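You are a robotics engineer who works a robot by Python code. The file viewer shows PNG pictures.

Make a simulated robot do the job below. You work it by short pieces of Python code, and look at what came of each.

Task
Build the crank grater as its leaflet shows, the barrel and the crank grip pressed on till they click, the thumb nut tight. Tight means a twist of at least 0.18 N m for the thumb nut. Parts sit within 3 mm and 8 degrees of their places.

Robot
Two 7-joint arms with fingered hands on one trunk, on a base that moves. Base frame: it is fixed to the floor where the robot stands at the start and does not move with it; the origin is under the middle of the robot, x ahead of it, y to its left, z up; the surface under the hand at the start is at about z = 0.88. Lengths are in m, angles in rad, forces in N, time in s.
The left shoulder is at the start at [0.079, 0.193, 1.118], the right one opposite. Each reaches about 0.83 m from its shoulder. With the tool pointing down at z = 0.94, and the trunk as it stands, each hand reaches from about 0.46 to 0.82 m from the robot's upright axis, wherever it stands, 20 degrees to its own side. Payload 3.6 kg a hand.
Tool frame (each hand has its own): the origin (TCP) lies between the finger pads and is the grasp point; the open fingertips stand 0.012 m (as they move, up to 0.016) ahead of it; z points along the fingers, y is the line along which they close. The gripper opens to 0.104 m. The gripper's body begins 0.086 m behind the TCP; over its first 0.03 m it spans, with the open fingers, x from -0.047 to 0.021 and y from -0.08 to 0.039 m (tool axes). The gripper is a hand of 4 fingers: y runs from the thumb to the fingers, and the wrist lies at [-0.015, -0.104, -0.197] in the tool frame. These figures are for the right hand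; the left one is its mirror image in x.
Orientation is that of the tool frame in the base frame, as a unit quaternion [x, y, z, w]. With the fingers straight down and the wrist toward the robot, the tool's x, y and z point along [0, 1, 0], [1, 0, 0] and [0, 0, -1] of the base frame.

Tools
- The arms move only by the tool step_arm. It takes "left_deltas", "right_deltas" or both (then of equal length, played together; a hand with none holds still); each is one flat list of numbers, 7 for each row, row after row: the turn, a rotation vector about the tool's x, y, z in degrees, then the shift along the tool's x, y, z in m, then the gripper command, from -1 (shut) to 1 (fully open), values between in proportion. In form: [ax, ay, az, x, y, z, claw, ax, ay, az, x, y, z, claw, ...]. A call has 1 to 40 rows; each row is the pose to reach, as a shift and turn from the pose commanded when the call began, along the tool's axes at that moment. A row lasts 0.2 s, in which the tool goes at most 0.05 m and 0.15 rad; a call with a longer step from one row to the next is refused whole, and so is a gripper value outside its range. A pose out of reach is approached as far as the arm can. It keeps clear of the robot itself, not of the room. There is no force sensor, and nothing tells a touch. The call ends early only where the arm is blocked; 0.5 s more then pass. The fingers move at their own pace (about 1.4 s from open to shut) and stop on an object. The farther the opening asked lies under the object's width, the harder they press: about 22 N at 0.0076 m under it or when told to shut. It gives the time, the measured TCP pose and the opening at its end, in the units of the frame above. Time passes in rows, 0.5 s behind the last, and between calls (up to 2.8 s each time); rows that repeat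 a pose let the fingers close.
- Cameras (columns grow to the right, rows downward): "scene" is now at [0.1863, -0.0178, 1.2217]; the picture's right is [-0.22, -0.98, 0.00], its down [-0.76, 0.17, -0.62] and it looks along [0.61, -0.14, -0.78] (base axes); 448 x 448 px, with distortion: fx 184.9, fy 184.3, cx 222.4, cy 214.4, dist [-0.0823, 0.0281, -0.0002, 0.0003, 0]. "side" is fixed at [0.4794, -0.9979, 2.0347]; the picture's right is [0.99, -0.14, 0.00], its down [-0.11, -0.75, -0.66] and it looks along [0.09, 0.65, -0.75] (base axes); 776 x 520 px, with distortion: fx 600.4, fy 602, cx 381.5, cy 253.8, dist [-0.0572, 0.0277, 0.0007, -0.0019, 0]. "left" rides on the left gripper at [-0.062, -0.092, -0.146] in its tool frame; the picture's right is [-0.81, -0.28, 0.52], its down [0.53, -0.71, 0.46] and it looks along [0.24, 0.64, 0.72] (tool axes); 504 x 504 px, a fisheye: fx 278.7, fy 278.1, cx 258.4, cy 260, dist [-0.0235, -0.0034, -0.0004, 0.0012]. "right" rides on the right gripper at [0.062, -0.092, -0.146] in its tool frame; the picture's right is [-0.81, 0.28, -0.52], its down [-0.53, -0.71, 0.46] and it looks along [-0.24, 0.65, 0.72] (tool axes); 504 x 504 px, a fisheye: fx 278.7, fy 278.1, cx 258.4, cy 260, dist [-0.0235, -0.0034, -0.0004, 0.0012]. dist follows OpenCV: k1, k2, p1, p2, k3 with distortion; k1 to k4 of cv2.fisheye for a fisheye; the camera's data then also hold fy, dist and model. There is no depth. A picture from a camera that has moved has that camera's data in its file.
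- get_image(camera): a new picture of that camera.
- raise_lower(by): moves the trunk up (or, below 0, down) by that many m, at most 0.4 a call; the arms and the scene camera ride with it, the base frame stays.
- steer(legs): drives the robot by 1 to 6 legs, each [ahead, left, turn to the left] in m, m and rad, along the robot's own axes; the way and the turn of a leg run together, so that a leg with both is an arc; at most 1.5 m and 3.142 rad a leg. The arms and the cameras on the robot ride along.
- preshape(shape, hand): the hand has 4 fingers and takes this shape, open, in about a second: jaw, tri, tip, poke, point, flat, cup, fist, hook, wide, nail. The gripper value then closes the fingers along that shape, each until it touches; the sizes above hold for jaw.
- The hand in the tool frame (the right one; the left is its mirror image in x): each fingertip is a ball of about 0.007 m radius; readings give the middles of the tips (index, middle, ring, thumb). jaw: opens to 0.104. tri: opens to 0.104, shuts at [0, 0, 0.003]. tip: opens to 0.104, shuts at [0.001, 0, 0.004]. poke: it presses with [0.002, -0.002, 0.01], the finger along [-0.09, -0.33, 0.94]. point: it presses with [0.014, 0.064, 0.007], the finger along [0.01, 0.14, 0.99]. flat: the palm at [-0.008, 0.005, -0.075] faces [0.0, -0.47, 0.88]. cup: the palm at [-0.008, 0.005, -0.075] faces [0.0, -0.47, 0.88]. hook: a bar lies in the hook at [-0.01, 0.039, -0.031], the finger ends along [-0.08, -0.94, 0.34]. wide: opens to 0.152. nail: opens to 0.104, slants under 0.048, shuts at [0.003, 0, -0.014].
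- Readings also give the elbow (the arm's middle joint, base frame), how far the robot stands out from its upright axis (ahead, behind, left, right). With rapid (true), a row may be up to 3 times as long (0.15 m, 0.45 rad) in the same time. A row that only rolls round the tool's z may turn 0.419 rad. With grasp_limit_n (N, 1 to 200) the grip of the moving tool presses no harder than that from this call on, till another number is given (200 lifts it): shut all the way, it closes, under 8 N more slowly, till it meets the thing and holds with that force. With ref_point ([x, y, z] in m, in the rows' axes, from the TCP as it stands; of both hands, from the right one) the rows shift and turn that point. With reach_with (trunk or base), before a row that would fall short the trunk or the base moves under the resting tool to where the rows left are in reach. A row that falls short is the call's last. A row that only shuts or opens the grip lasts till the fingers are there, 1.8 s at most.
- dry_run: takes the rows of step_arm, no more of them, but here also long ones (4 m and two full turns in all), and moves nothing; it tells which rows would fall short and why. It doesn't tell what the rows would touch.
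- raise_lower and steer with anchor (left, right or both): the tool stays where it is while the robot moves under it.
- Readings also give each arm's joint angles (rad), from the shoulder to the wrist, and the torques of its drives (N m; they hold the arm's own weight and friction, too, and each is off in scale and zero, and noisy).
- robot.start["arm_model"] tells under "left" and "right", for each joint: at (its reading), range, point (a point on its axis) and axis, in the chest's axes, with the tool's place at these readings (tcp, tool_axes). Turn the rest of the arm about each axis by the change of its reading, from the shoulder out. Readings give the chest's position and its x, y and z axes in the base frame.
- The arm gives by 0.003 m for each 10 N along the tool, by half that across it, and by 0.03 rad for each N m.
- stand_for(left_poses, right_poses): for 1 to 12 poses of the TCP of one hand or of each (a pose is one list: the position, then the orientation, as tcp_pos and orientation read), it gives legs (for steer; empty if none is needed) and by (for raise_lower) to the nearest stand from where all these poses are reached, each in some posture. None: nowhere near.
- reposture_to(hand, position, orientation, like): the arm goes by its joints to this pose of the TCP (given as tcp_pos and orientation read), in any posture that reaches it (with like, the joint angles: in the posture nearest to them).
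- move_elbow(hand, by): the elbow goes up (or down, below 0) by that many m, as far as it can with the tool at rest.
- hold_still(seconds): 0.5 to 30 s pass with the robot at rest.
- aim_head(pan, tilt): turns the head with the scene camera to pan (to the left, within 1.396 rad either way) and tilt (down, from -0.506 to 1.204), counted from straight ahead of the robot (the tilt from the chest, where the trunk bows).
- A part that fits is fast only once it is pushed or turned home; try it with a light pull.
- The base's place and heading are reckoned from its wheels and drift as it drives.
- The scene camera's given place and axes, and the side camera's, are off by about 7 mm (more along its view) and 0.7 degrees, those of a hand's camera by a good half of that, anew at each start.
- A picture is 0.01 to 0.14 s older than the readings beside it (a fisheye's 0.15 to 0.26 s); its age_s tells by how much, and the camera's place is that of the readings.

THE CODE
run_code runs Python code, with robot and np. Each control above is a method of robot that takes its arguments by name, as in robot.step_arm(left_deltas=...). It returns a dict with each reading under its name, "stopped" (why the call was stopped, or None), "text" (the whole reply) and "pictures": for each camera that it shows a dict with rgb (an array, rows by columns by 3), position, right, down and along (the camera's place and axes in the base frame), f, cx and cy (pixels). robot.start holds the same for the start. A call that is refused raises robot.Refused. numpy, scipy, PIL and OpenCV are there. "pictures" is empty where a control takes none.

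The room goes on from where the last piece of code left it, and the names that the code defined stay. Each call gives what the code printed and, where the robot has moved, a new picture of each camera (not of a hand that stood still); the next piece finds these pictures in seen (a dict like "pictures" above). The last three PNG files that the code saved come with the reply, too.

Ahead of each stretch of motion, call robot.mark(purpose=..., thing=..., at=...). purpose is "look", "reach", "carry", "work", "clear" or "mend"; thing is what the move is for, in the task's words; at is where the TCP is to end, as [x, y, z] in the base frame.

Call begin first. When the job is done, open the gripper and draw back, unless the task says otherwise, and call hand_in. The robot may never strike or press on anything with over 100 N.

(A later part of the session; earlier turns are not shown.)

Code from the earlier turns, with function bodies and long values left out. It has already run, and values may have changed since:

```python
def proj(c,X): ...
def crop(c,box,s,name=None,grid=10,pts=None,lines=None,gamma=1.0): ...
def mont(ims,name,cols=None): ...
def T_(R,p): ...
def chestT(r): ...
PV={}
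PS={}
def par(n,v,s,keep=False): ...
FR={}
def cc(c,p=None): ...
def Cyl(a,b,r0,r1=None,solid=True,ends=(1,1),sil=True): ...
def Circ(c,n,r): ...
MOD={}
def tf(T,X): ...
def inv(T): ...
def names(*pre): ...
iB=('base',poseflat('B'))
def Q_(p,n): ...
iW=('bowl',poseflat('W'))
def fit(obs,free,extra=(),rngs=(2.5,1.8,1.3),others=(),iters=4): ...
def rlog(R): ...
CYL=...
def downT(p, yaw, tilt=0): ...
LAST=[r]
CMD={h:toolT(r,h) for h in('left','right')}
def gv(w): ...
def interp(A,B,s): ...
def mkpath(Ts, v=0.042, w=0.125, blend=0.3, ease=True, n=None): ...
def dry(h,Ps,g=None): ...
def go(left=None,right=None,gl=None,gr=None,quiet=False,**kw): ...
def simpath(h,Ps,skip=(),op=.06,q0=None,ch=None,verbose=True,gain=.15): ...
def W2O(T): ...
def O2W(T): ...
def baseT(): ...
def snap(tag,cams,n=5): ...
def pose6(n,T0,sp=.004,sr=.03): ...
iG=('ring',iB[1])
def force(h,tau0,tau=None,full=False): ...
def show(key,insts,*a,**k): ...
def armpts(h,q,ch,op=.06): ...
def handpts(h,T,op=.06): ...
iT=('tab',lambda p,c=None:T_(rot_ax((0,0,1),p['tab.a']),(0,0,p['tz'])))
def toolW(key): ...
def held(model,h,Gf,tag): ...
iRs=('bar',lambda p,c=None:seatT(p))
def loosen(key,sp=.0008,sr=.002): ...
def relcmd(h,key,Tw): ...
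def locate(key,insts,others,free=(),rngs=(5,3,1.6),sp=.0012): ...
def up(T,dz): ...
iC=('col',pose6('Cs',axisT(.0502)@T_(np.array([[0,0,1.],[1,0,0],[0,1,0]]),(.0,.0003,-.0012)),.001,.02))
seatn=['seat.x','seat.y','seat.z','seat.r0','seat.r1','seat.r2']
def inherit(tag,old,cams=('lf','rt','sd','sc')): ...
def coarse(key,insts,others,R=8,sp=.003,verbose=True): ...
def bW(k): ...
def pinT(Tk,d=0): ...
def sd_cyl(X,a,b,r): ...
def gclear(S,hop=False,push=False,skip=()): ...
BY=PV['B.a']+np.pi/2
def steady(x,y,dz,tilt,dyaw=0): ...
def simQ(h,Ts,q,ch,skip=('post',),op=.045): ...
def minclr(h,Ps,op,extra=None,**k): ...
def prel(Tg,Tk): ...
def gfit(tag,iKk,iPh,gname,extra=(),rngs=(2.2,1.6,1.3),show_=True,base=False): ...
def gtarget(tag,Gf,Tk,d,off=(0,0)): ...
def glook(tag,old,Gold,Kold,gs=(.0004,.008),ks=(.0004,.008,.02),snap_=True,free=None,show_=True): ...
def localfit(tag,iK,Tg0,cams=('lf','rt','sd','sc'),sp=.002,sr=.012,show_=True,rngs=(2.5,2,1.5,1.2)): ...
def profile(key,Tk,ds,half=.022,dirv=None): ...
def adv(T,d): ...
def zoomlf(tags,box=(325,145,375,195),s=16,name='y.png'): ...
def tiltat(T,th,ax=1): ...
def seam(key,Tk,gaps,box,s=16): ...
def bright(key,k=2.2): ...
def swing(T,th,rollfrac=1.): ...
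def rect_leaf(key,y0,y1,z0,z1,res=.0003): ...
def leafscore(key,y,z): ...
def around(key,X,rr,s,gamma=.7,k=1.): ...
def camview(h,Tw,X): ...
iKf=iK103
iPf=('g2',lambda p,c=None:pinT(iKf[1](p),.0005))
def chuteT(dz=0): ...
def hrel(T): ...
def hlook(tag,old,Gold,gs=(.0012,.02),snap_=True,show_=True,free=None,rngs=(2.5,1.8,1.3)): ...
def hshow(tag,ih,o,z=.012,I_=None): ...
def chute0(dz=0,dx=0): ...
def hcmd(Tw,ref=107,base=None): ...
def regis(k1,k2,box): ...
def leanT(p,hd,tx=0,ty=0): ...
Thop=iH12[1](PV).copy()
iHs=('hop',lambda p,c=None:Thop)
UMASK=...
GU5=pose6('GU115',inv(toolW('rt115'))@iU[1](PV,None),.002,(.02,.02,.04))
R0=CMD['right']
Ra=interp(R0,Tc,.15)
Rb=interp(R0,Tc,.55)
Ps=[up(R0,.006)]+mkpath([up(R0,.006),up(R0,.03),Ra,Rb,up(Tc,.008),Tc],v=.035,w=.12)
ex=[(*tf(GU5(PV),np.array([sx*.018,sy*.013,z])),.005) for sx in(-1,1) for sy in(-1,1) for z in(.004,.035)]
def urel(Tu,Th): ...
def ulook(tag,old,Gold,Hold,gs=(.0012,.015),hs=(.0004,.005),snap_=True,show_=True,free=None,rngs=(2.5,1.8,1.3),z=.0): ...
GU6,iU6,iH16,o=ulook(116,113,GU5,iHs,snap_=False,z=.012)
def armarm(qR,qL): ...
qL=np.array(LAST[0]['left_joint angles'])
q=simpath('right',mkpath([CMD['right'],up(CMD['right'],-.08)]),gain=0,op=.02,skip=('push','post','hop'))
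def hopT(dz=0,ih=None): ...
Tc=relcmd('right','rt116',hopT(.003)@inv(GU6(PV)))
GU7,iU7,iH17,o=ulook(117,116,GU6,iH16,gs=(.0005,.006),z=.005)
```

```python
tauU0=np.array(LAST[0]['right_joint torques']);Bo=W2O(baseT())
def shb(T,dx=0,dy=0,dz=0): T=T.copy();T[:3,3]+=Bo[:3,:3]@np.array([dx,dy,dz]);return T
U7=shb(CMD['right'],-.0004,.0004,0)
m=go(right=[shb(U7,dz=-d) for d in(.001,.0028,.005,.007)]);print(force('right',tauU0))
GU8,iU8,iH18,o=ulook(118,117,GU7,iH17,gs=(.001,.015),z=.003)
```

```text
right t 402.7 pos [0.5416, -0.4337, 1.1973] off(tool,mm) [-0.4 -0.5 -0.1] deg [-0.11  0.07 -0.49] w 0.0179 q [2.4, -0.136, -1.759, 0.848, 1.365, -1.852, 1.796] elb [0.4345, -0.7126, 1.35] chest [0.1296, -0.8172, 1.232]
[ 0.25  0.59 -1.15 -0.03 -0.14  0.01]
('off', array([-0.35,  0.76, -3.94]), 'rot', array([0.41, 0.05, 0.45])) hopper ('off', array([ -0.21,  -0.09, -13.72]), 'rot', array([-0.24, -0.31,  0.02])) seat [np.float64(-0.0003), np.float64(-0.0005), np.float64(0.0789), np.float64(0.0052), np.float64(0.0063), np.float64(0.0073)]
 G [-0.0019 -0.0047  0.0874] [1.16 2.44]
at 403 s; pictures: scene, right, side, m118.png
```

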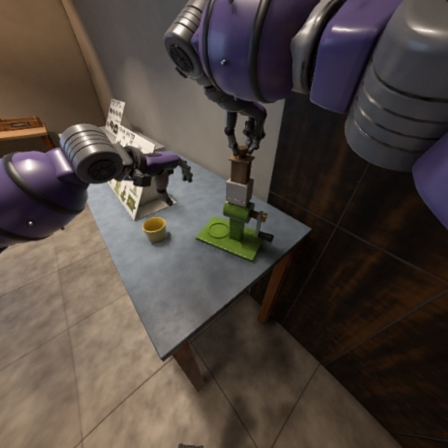

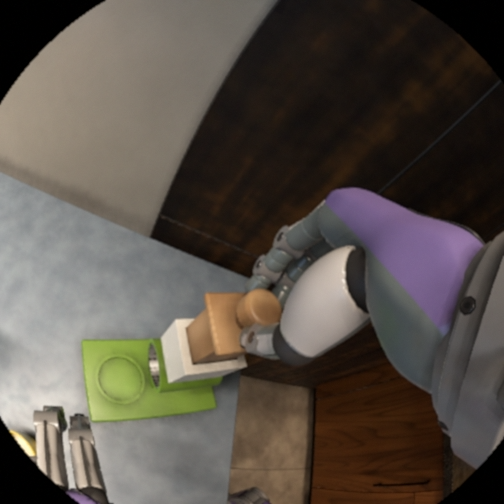

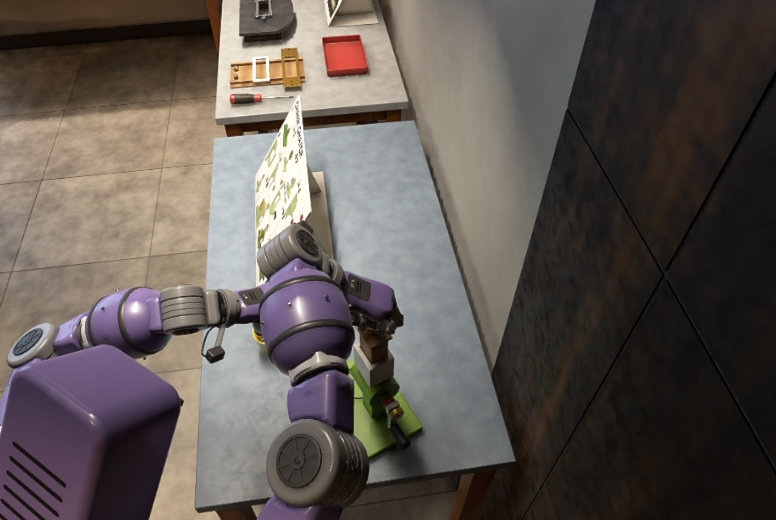

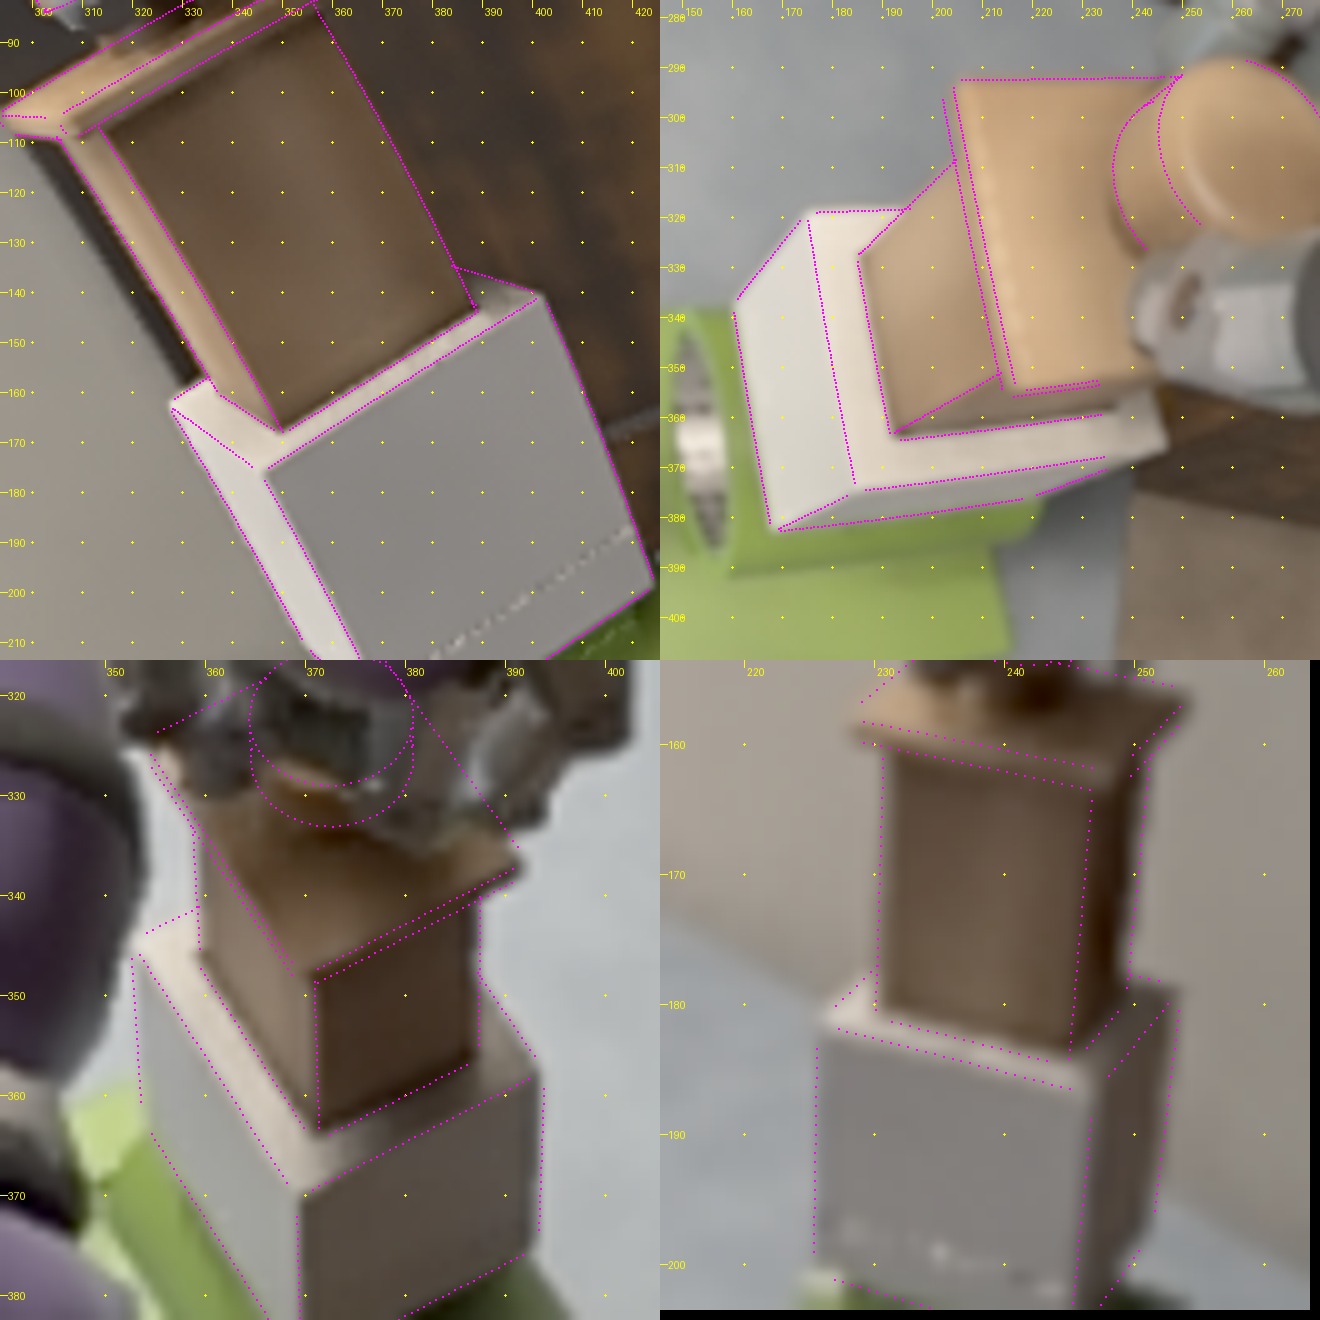

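```python
U8=shb(CMD['right'],.0002,-.0004,0)
m=go(right=[shb(U8,dz=-d) for d in(.005,.015,.027,.037,.043,.046,.0485)]);print(force('right',tauU0))
GU9,iU9,iH19,o=ulook(119,118,GU8,iH18,gs=(.001,.015),hs=(.0008,.008),z=.003)
```

```text
right t 404.4 pos [0.5417, -0.4344, 1.1477] off(tool,mm) [-0.7 -0.1  1. ] deg [0.23 0.17 0.25] w 0.0179 q [2.29, -0.094, -1.723, 0.956, 1.279, -1.843, 1.899] elb [0.4557, -0.7146, 1.3193] chest [0.1299, -0.8184, 1.2319]
[-2.27  0.29  0.51  0.01 -0.33 -0.1 ]
('off', array([ -0.65,   0.34, -52.5 ]), 'rot', array([ 0.42,  0.33, -0.13])) hopper ('off', array([ -0.  ,   0.02, -13.65]), 'rot', array([-0.31, -0.49,  0.19])) seat [np.float64(-0.0003), np.float64(-0.0004), np.float64(0.0788), np.float64(0.0045), np.float64(0.0044), np.float64(0.0058)]
 G [-0.0022 -0.0044  0.0873] [1.4  2.18]
at 404 s; pictures: scene, right, side, m119.png
```

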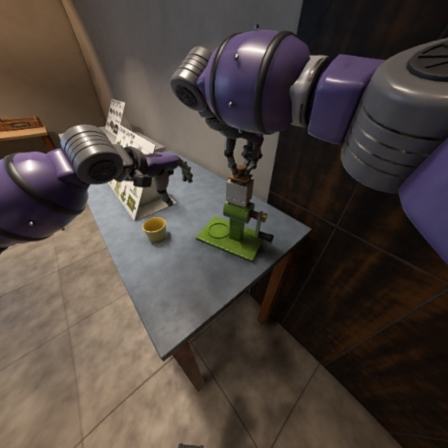

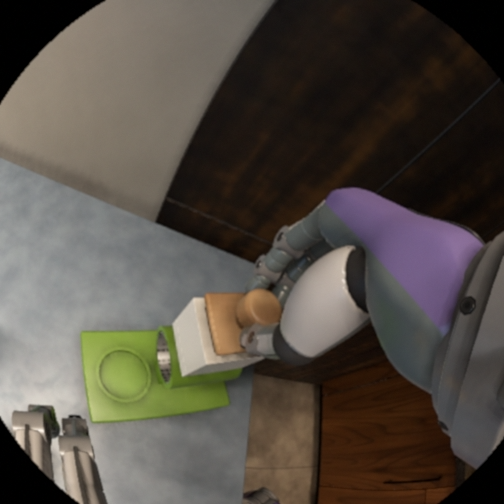

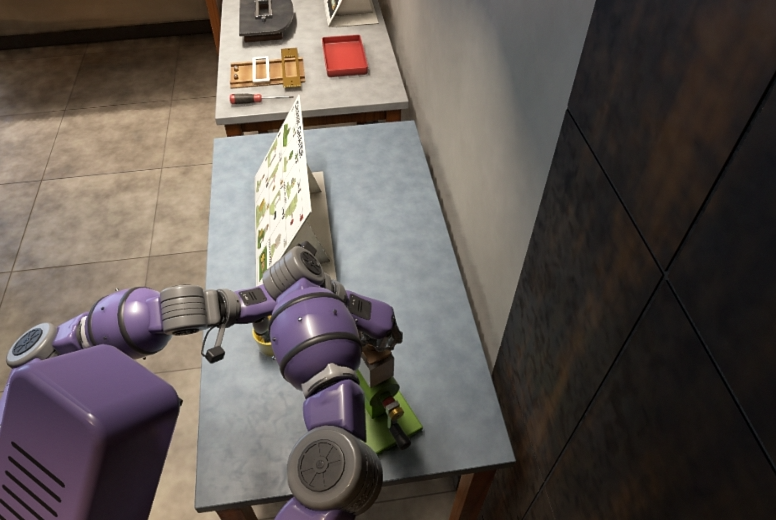

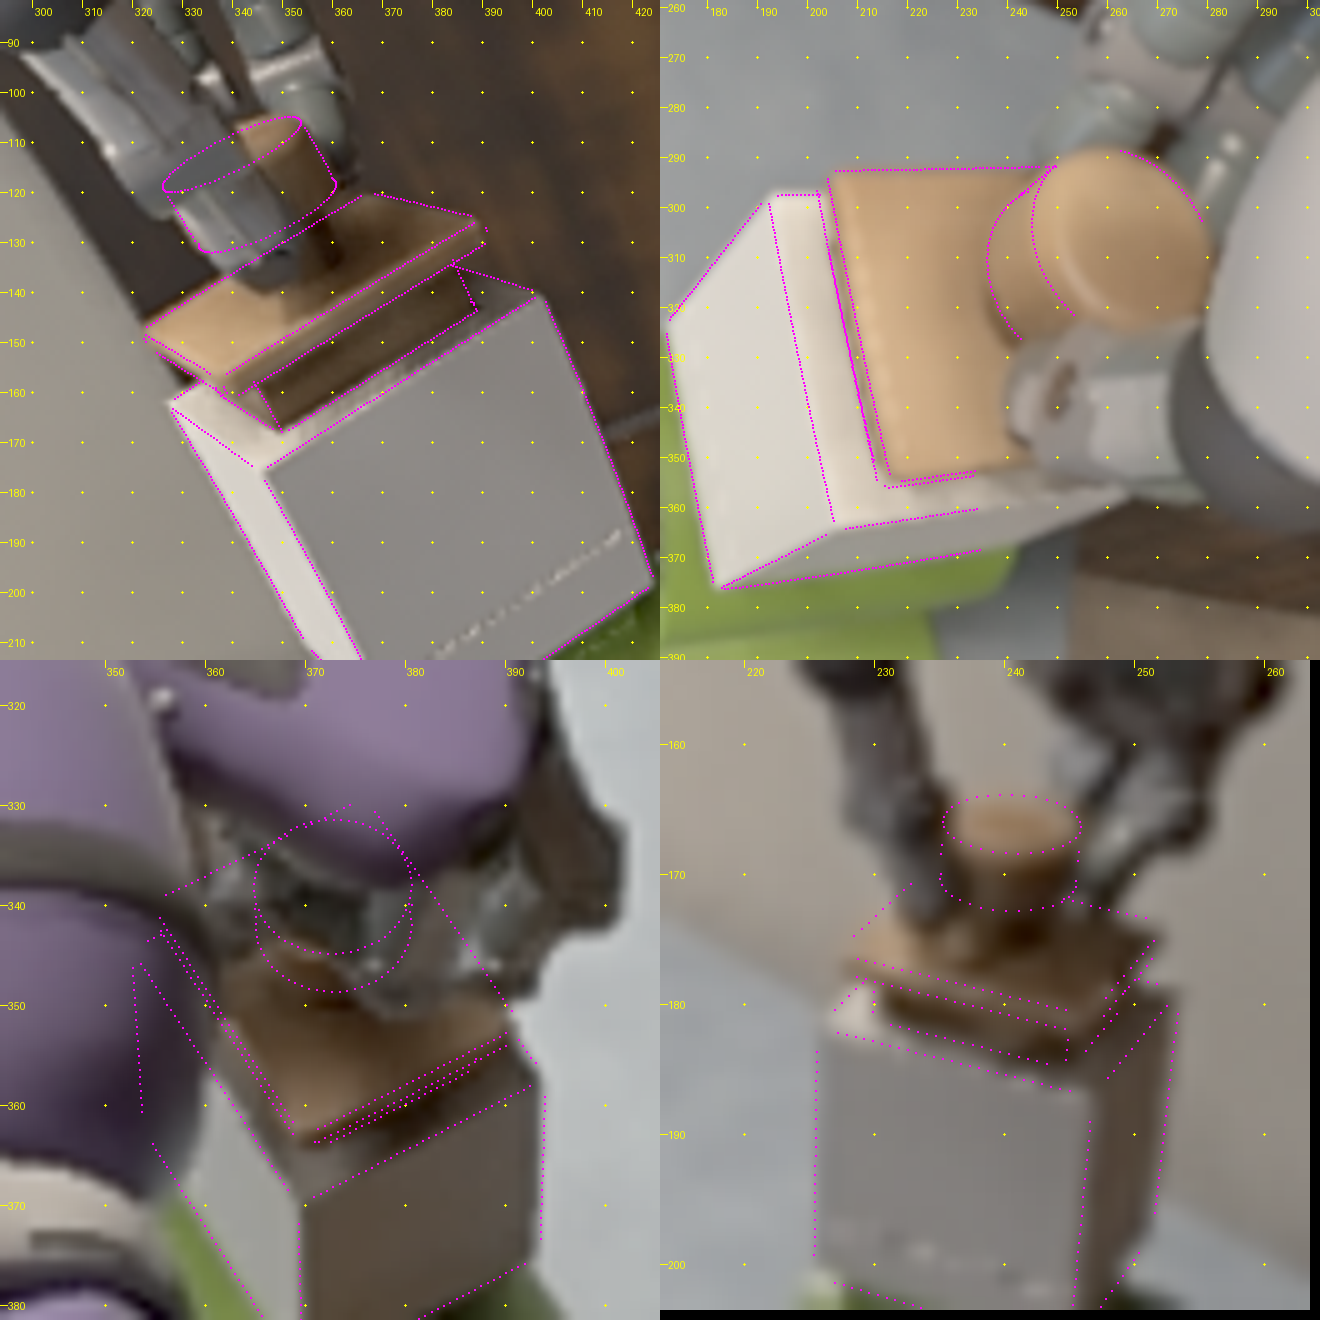

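```python
tauU1=np.array(LAST[0]['right_joint torques']);U9=shb(CMD['right'],.0003,-.0002,0)
m=go(right=[shb(U9,dz=-d) for d in(.003,.008,.0115,.0135)]);print(force('right',tauU1))
GU10,iU10,iH20,o=ulook(120,119,GU9,iH19,gs=(.001,.015),hs=(.0008,.008),z=.003)
```

```text
right t 405.5 pos [0.5426, -0.4343, 1.1375] off(tool,mm) [ 0.   0.9 -2.2] deg [0.08 0.35 0.25] w 0.018 q [2.272, -0.089, -1.724, 0.974, 1.267, -1.836, 1.918] elb [0.4534, -0.7181, 1.3138] chest [0.1296, -0.8189, 1.232]
[-1.09  0.13 -6.46  0.11 -0.13  0.06]
('off', array([ -1.72,   0.48, -63.55]), 'rot', array([ 0.76,  0.66, -0.71])) hopper ('off', array([  0.05,   0.03, -13.49]), 'rot', array([-0.33, -0.53,  0.31])) seat [np.float64(-0.0002), np.float64(-0.0004), np.float64(0.0788), np.float64(0.0047), np.float64(0.0034), np.float64(0.0053)]
 G [-0.0014 -0.0053  0.0864] [1.2  2.08]
at 406 s; pictures: scene, right, side, m120.png
```

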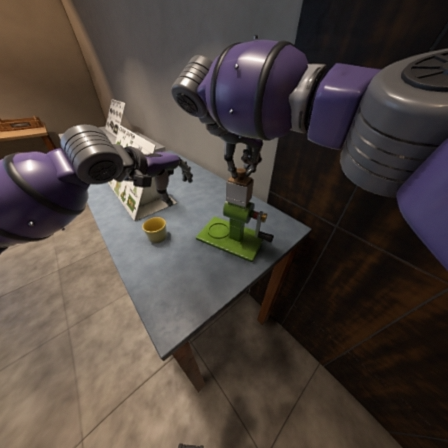

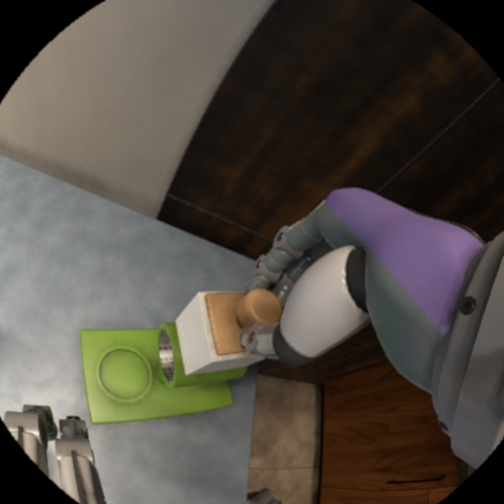

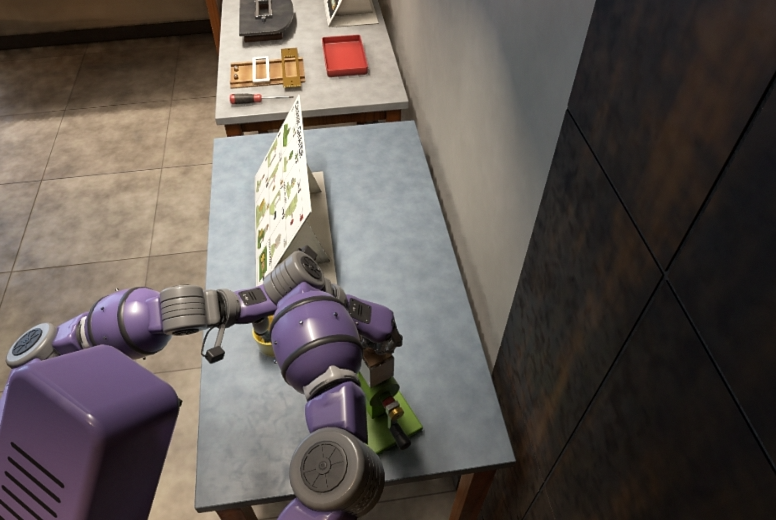

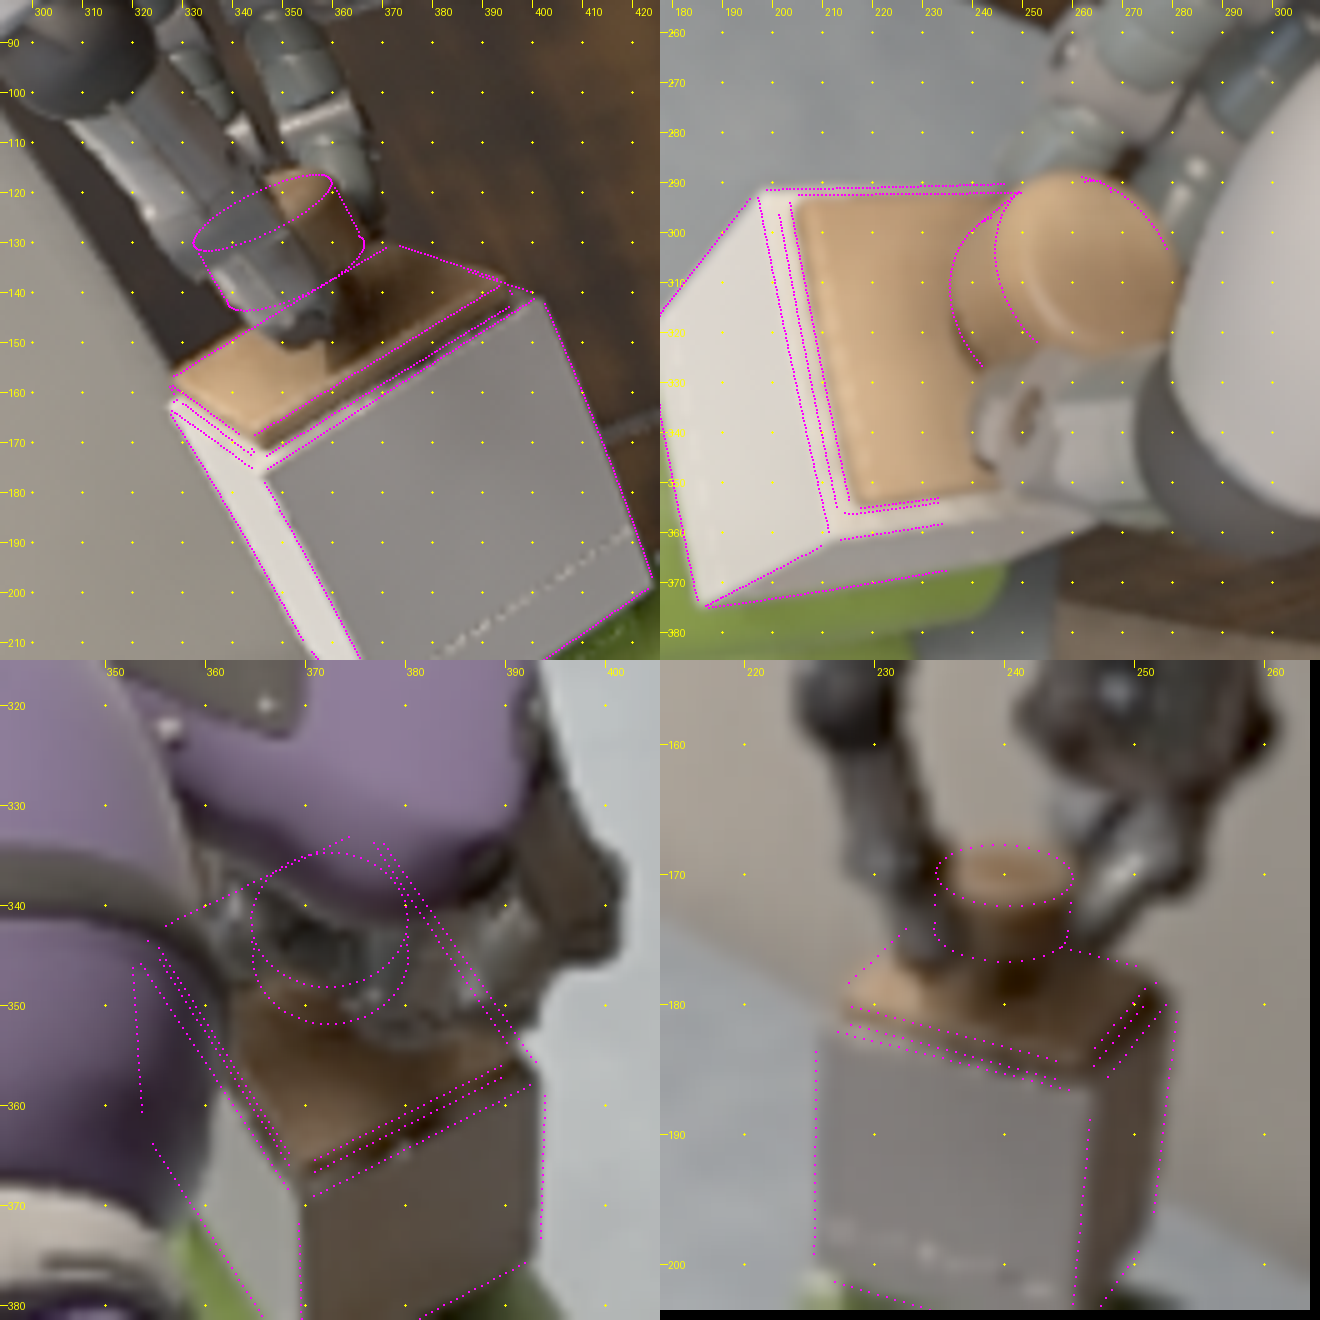

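```python
Thop=iH20[1](PV).copy();CYL.pop('push',None);CYL.pop('grip',None);CYL['hop']=(.553,-.437,.04,1.145)
ch=O2W(chestT(LAST[0]));qr=np.array(LAST[0]['right_joint angles']);ql=np.array(LAST[0]['left_joint angles'])
print({n:round(PV[n],4) for n in names('bowl')+names('W')+['base.rc','base.ri','base.ro','base.rh','base.h']})
Pr=tf(baseT(),np.array([PV['base.rc'],0,PV['base.h']]))
for ty in(0,-.15,-.25):
  for dy in(0,-.2,.2):
    T=leanT(Pr+[0,0,.051],BY+dy,0,ty);g=gclear(handpts('left',T,.09),hop=True,push=True);print(ty,dy,{k:v for k,v in g.items() if v[0]<.03})
for hd in(.4,.6):
    Tw=leanT((PV['W.x'],PV['W.y'],.931),hd,0,-.2);Tr=leanT(Pr+[0,0,.051],BY,0,-.2)
    q,r1=simQ('left',[up(Tw,.05),Tw],ql,ch,skip=('post','bowl'),op=.1);q,r2=simQ('left',[up(Tw,.03),up(Tr,.015),Tr],q,ch,skip=('post','bowl','hop'),op=.075);print(hd,r1,r2,q.round(2))
for p,hd in(((.60,-.64,1.19),.6),((.62,-.62,1.19),.9),((.58,-.68,1.19),.5)):
    T=downT(p,hd,.05);q,r_=simQ('right',[up(O2W(CMD['right']),.05),T],qr,ch,skip=('hop',));print(p,hd,r_,q.round(2),camview('right',T,[Pr,Pr+[0,0,.06],[.553,-.437,1.14],[.59,-.53,.946]]))
```

```text
{'bowl.r0': np.float64(0.0315), 'bowl.r1': np.float64(0.0379), 'bowl.h': np.float64(0.06), 'bowl.w': np.float64(0.0024), 'W.x': np.float64(0.3522), 'W.y': np.float64(-0.2456), 'W.a': np.float64(0.0), 'base.rc': np.float64(-0.066), 'base.ri': np.float64(0.0338), 'base.ro': np.float64(0.0373), 'base.rh': np.float64(0.0026), 'base.h': np.float64(0.0139)}
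0 0 {'barrel': (0.007, 7), 'chute': (0.016, 7), 'hopper': (0.014, 10)}
0 -0.2 {'post': (0.025, 7), 'barrel': (0.001, 7), 'chute': (0.01, 7), 'hopper': (0.013, 10)}
0 0.2 {'barrel': (0.007, 9), 'chute': (0.013, 11), 'hopper': (0.008, 11), 'pusher': (0.025, 12)}
-0.15 0 {'barrel': (0.018, 7), 'chute': (0.027, 7), 'hopper': (0.029, 10)}
-0.15 -0.2 {'barrel': (0.012, 7), 'chute': (0.021, 7), 'hopper': (0.028, 10)}
-0.15 0.2 {'barrel': (0.017, 9), 'chute': (0.028, 11), 'hopper': (0.023, 11)}
-0.25 0 {'barrel': (0.025, 7)}
-0.25 -0.2 {'barrel': (0.018, 7), 'chute': (0.028, 7)}
-0.25 0.2 {'barrel': (0.024, 9)}
0.4 (0.0, 0.6, 0.25, (0.065, 'leaf')) (0.0, 0.89, 0.14, (0.086, 'leaf')) [ 1.44  0.51 -0.97  1.37  1.02 -1.09  0.37]
0.6 (0.0, 0.57, 0.2, (0.066, 'leaf')) (0.0, 0.87, 0.15, (0.085, 'leaf')) [ 1.42  0.5  -0.94  1.37  1.   -1.11  0.36]
(0.6, -0.64, 1.19) 0.6 (0.0, 0.14, 0.39, (0.104, 'post')) [ 2.43  0.88 -1.58  2.04  1.32 -1.55  1.29] (array([ 0.4829, -0.6452,  1.3317]), array([[ 58.0371, 247.7872],
       [ 56.5429, 227.4442],
       [ 88.7302, 160.0772],
       [123.5916, 305.1054]]))
(0.62, -0.62, 1.19) 0.9 (0.0, 0.14, 0.31, (0.104, 'post')) [ 2.37  0.91 -1.56  1.91  1.38 -1.34  0.89] (array([ 0.5097, -0.6596,  1.3317]), array([[ 86.6398, 241.5494],
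       [ 88.4099, 221.2935],
       [124.0228, 161.0257],
       [132.6541, 312.406 ]]))
(0.58, -0.68, 1.19) 0.5 (0.0, 0.13, 0.45, (0.104, 'post')) [ 2.46  0.95 -1.56  2.19  1.35 -1.67  1.43] (array([ 0.463 , -0.6735,  1.3317]), array([[ 49.1075, 233.9336],
       [ 47.2941, 212.7917],
       [ 79.1456, 139.1362],
       [115.8265, 280.3816]]))
at 406 s; pictures: none, as the robot has not moved
```

```python
R0=CMD['right'];Ru=up(R0,.0025);Ro=up(Ru,.04);Rr=W2O(downT((.63,-.61,1.19),.7,.05))
robot.mark(purpose='clear',thing='pusher',at=[float(v) for v in O2W(Ro)[:3,3].round(3)])
m=go(right=[Ru,Ru,Ru,up(Ru,.006),up(Ru,.022),Ro],gr=[gv(.034),gv(.044)]+[gv(.046)]*4,quiet=True)
WH,WL=.45,-.2;Tw=W2O(leanT((PV['W.x'],PV['W.y'],.931),WH,0,WL));L0=CMD['left']
Lm=interp(L0,Tw,.75);Lm[:2,3]=interp(L0,Tw,.85)[:2,3];Lm[2,3]=1.03
PL=mkpath([L0,Lm,up(Tw,.04)],v=.035);PR=mkpath([Ro,Rr]);n=max(len(PL),len(PR));PL=mkpath([L0,Lm,up(Tw,.04)],n=n);PR=mkpath([Ro,Rr],n=n)
simpath('right',PR,gain=0,op=.046,skip=('post',));simpath('left',PL,gain=0,op=.1,skip=('post',));print(minclr('right',PR,.046,hop=True,push=True))
if dry('right',PR) and dry('left',PL):
    robot.mark(purpose='reach',thing='bowl',at=[.352,-.246,.931])
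    m=go(right=PR,left=PL,gl=gv(.1));print(m['left_fingertips']);snap(121,['left','right','scene','side'],n=7)
```

```text
right 10 rows; err 0.0 lim (0.14, 6, 0) {'hop': (0.022, 12, 0)} end q [ 2.38  0.84 -1.58  1.87  1.31 -1.44  1.09] elbow [ 0.569 -0.972  1.316]
left 10 rows; err 0.0 lim (0.46, 4, 0) {'bowl': (0.02, 10, 9)} end q [ 1.3   0.97 -0.76  1.47  1.35 -1.1   0.06] elbow [-0.021 -0.368  1.121]
[(0.016, 'pusher', 3, 0), (0.018, 'pusher', 3, 1), (0.022, 'pusher', 3, 2)]
dry: every row is in reach
dry: every row is in reach
left t 410.6 pos [0.3483, -0.2378, 0.9711] off(tool,mm) [-0.7 -0.3 -0.1] deg [ 0.02 -0.16  0.21] w 0.0958 q [1.292, 0.962, -0.731, 1.47, 1.344, -1.117, 0.054] elb [-0.0188, -0.3651, 1.1169] chest [0.13, -0.8196, 1.2308]
right t 410.6 pos [0.6165, -0.6104, 1.1919] off(tool,mm) [-1.4 -0.2 -2. ] deg [-0.11  0.16  0.1 ] w 0.0438 q [2.412, 0.841, -1.613, 1.873, 1.321, -1.426, 1.094] elb [0.5633, -0.9749, 1.3157] chest [0.13, -0.8196, 1.2308]
[[-0.0088, 0.0555, 0.0028], [0.0093, 0.0565, 0.0046], [0.025, -0.0073, -0.0552], [0.0002, -0.0575, 0.002]]
at 411 s; pictures: scene, right, left, side
```

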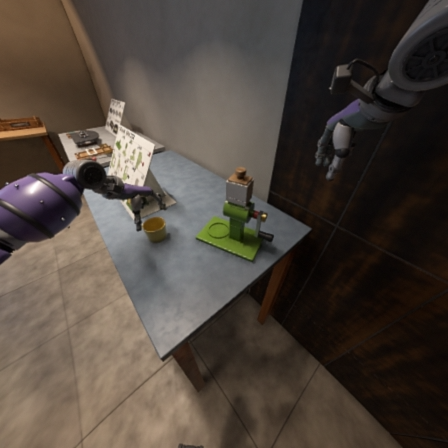

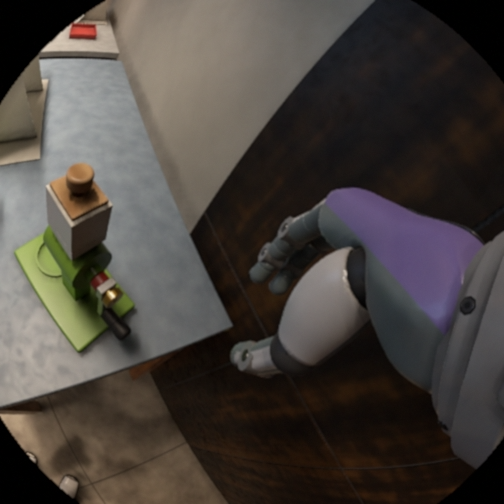

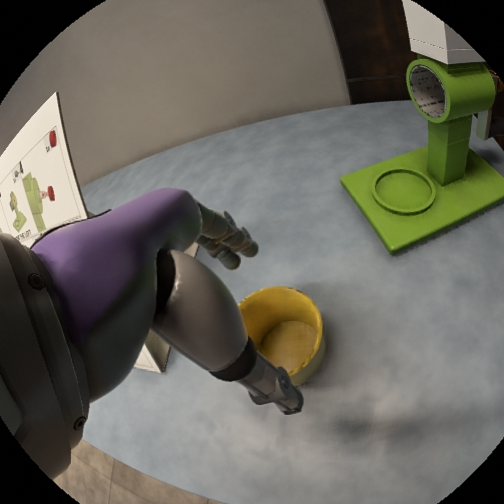

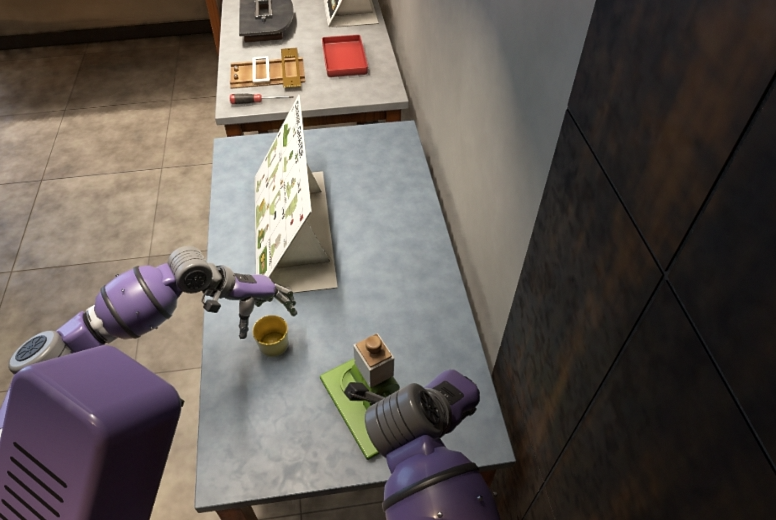

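```python
inherit(121,120,('sd','sc'))
iHs=('hop',lambda p,c=None:Thop);Tus=Thop@T_(np.eye(3),(0,0,PV['hop.h']-PV['push.h']));iUs=('push',lambda p,c=None:Tus)
o=[iRs,iB,iG,iC,iKf,iPf,iHs,iUs,iW]
coarse('lf121',[iB,iG],o);locate('lf121',[iRs,iB,iG,iT,iHs,iW],o,rngs=(2.5,2,1.5),sp=.003)
coarse('rt121',[iB,iHs],o);locate('rt121',[iRs,iB,iT,iHs,iUs],o,rngs=(2.5,2,1.5),sp=.003)
for n in names('bowl'): PS[n]=(PV[n],.0006)
for n in('W.x','W.y'): PS[n]=(PV[n],.001)
sg,M=fit([(k,iW) for k in('lf121','lf113','lf116','lf112','lf106','sd92','sd104','rt92','lf92','sc121')],names('bowl')+['W.x','W.y'],rngs=(2,1.5),others=o);print({n:round(PV[n],4) for n in names('bowl')+['W.x','W.y']})
locate('lf121',[iRs,iB,iG,iT,iHs,iW],o,rngs=(2,1.5),sp=.003)
print('rim centre in tool',tf(inv(toolW('lf121')),np.array([PV['W.x'],PV['W.y'],.8798+PV['bowl.h']])).round(4))
mont([show('lf121',[iW],(225,275,345,400),6,others=o,gamma=.6),show('lf121',[iG,iB,iRs],(330,50,504,260),4,others=o,gamma=.6),crop(FR['lf113'],(220,405,315,490),8,gamma=.6),crop(FR['lf121'],(360,150,455,235),8,gamma=.7)],'m121.png',2)
```

```text
lf121 coarse [ 0.092  1.75  -2.   ]
rt121 coarse [ 0.098  0.25  -0.5  ]
{'bowl.r0': np.float64(0.0316), 'bowl.r1': np.float64(0.0379), 'bowl.h': np.float64(0.0601), 'bowl.w': np.float64(0.0026), 'W.x': np.float64(0.3518), 'W.y': np.float64(-0.2455)}
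rim centre in tool [0.0064 0.     0.0309]
at 411 s; pictures: m121.png
```

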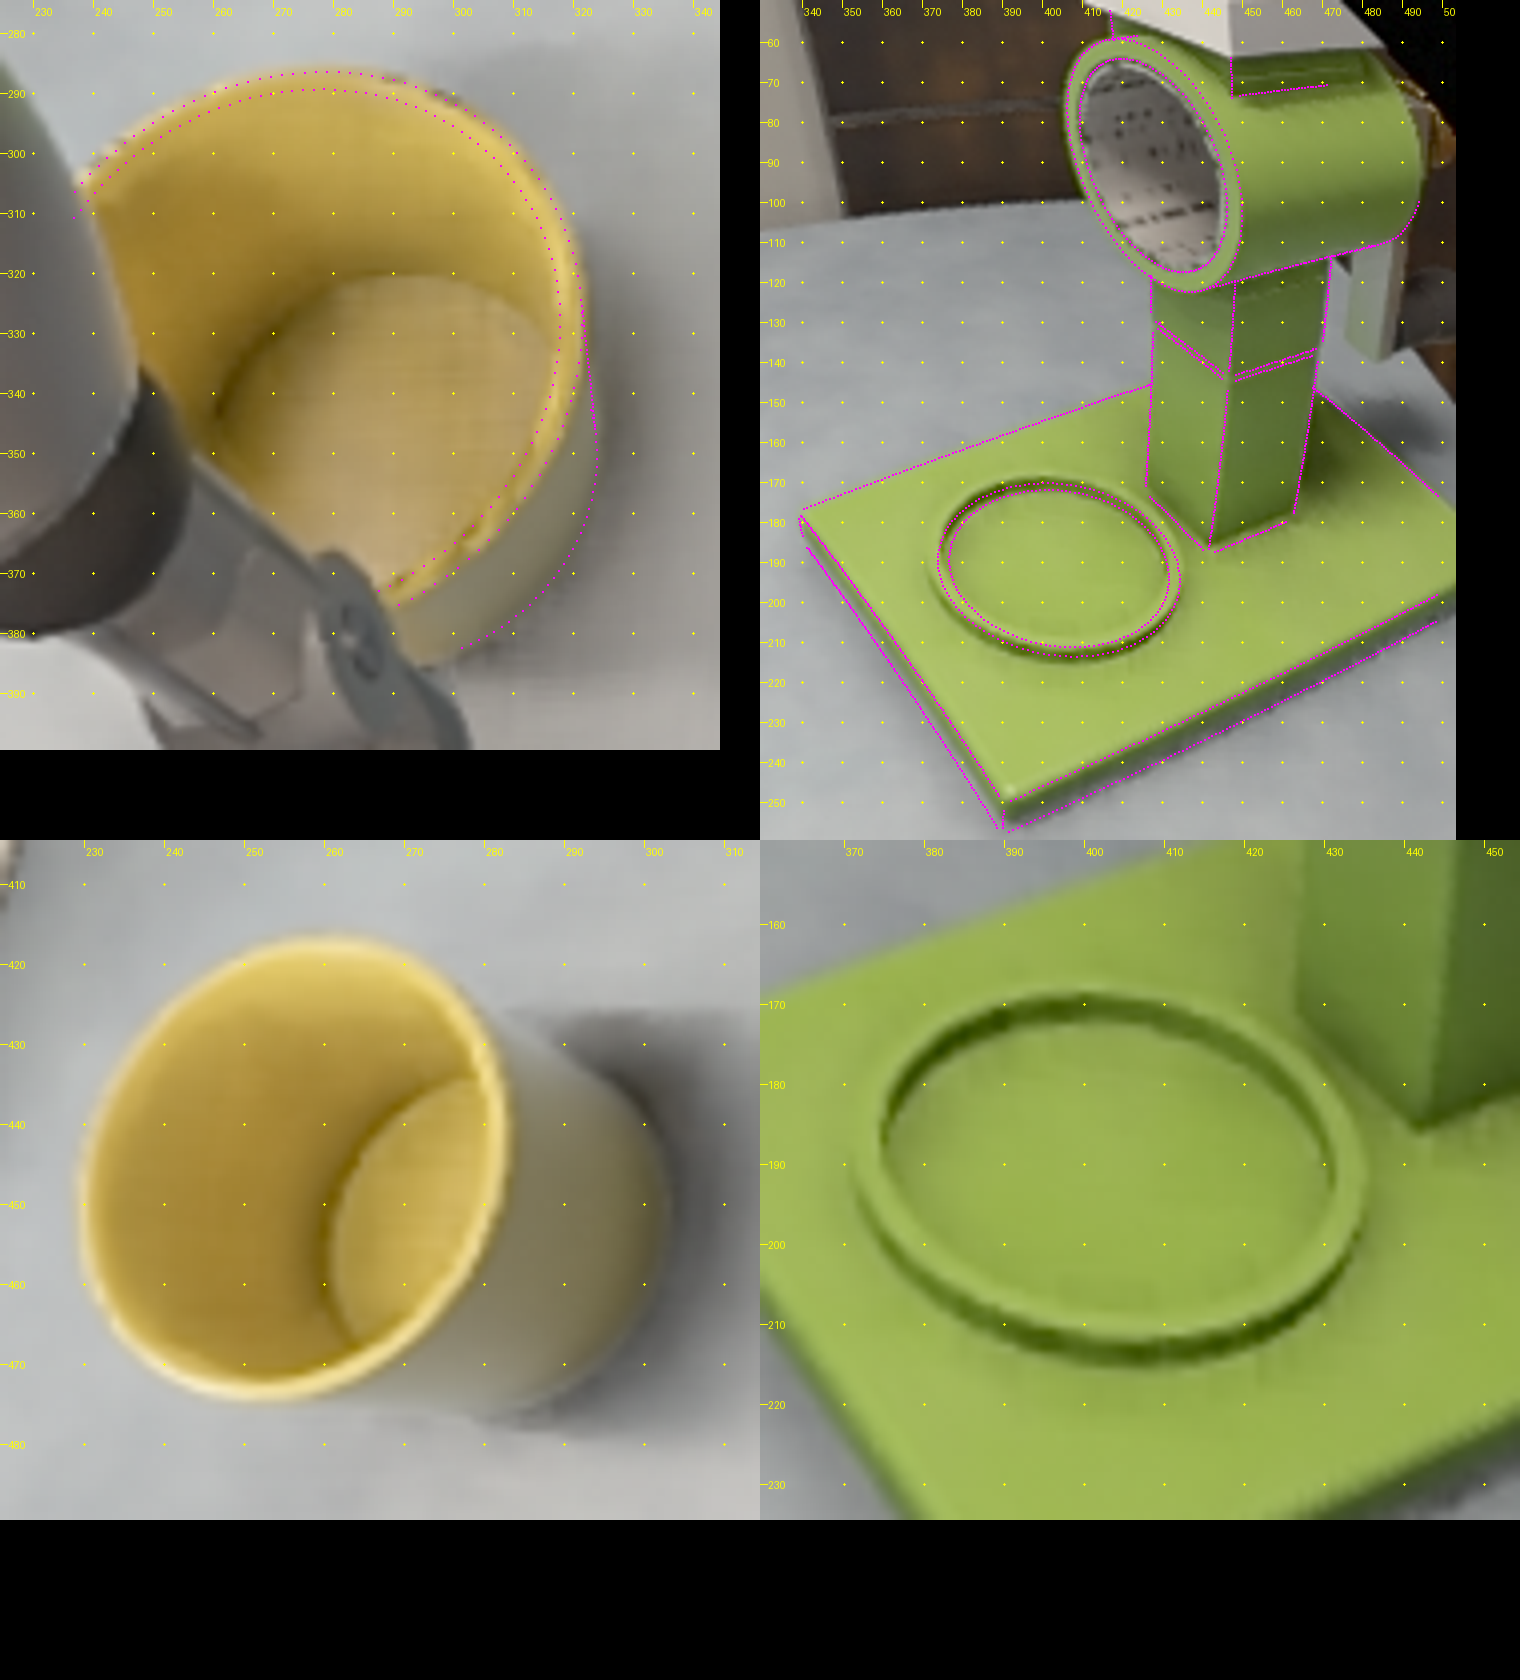

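```python
MOD['ring']=lambda p:(lambda q:[Cyl((q('rc'),0,q('h')),(q('rc'),0,q('h')+q('rh')),q('ro')),Circ((q('rc'),0,q('h')+q('rh')+1e-5),(0,0,1),q('ri'))])(Q_(p,'base'))
par('base.rh',.0052,.001);par('base.ri',.0338,.0006);par('base.ro',.0375,.0006);par('base.rc',-.066,.001)
sg,M=fit([(k,iG) for k in('lf121','lf113','lf104','lf105','rt116','rt119','lf112')],['base.rh','base.ri','base.ro','base.rc'],rngs=(2,1.5,1.2),others=o);print({n:round(PV[n],4) for n in['base.rh','base.ri','base.ro','base.rc']})
im1=show('lf121',[iG],(360,150,455,235),7,others=o,gamma=.7)
Tw=leanT((PV['W.x'],PV['W.y'],.8798+.047),WH,0,WL)@T_(np.eye(3),(0,0,-.003));Tg=relcmd('left','lf121',Tw)
Ps=mkpath([CMD['left'],up(Tg,.022),Tg],v=.016);simpath('left',Ps,gain=0,op=.1,skip=('bowl',))
m=go(left=Ps+[Tg]*6,gl=[gv(.1)]*len(Ps)+[gv(.09),gv(.084)]+[-1]*4,grasp_limit_n=7,quiet=True)
m=go(left=[Tg]*3,gl=-1,grasp_limit_n=12);print(m['left_fingertips'])
snap(122,['left','side','scene'],n=5);inherit(122,121,('lf','sd','sc'))
mont([im1,show('lf122',[iW],(205,245,345,400),4.5,others=o,gamma=.6),show('sd122',[iW],(235,295,305,365),9,others=o,gamma=.6)],'m122.png',3)
```

```text
{'base.rh': np.float64(0.0049), 'base.ri': np.float64(0.0347), 'base.ro': np.float64(0.0372), 'base.rc': np.float64(-0.0661)}
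left 5 rows; err 0.0 lim (0.91, 6, 0) {'table': (0.036, 10, 4)} end q [ 1.22  0.94 -0.75  1.42  1.33 -1.03  0.01] elbow [-0.019 -0.376  1.102]
left t 415.7 pos [0.3493, -0.2375, 0.9303] off(tool,mm) [-1.7  0.7 -0.8] deg [ 0.02 -0.04  0.19] w 0.0656 q [1.234, 0.942, -0.77, 1.424, 1.335, -1.021, 0.017] elb [-0.0215, -0.3748, 1.1058] chest [0.13, -0.8188, 1.2312]
[[-0.0085, 0.0386, 0.0043], [0.0083, 0.0386, 0.0043], [0.0248, -0.0039, -0.0661], [-0.0002, -0.0419, 0.0037]]
at 416 s; pictures: scene, left, side, m122.png
```

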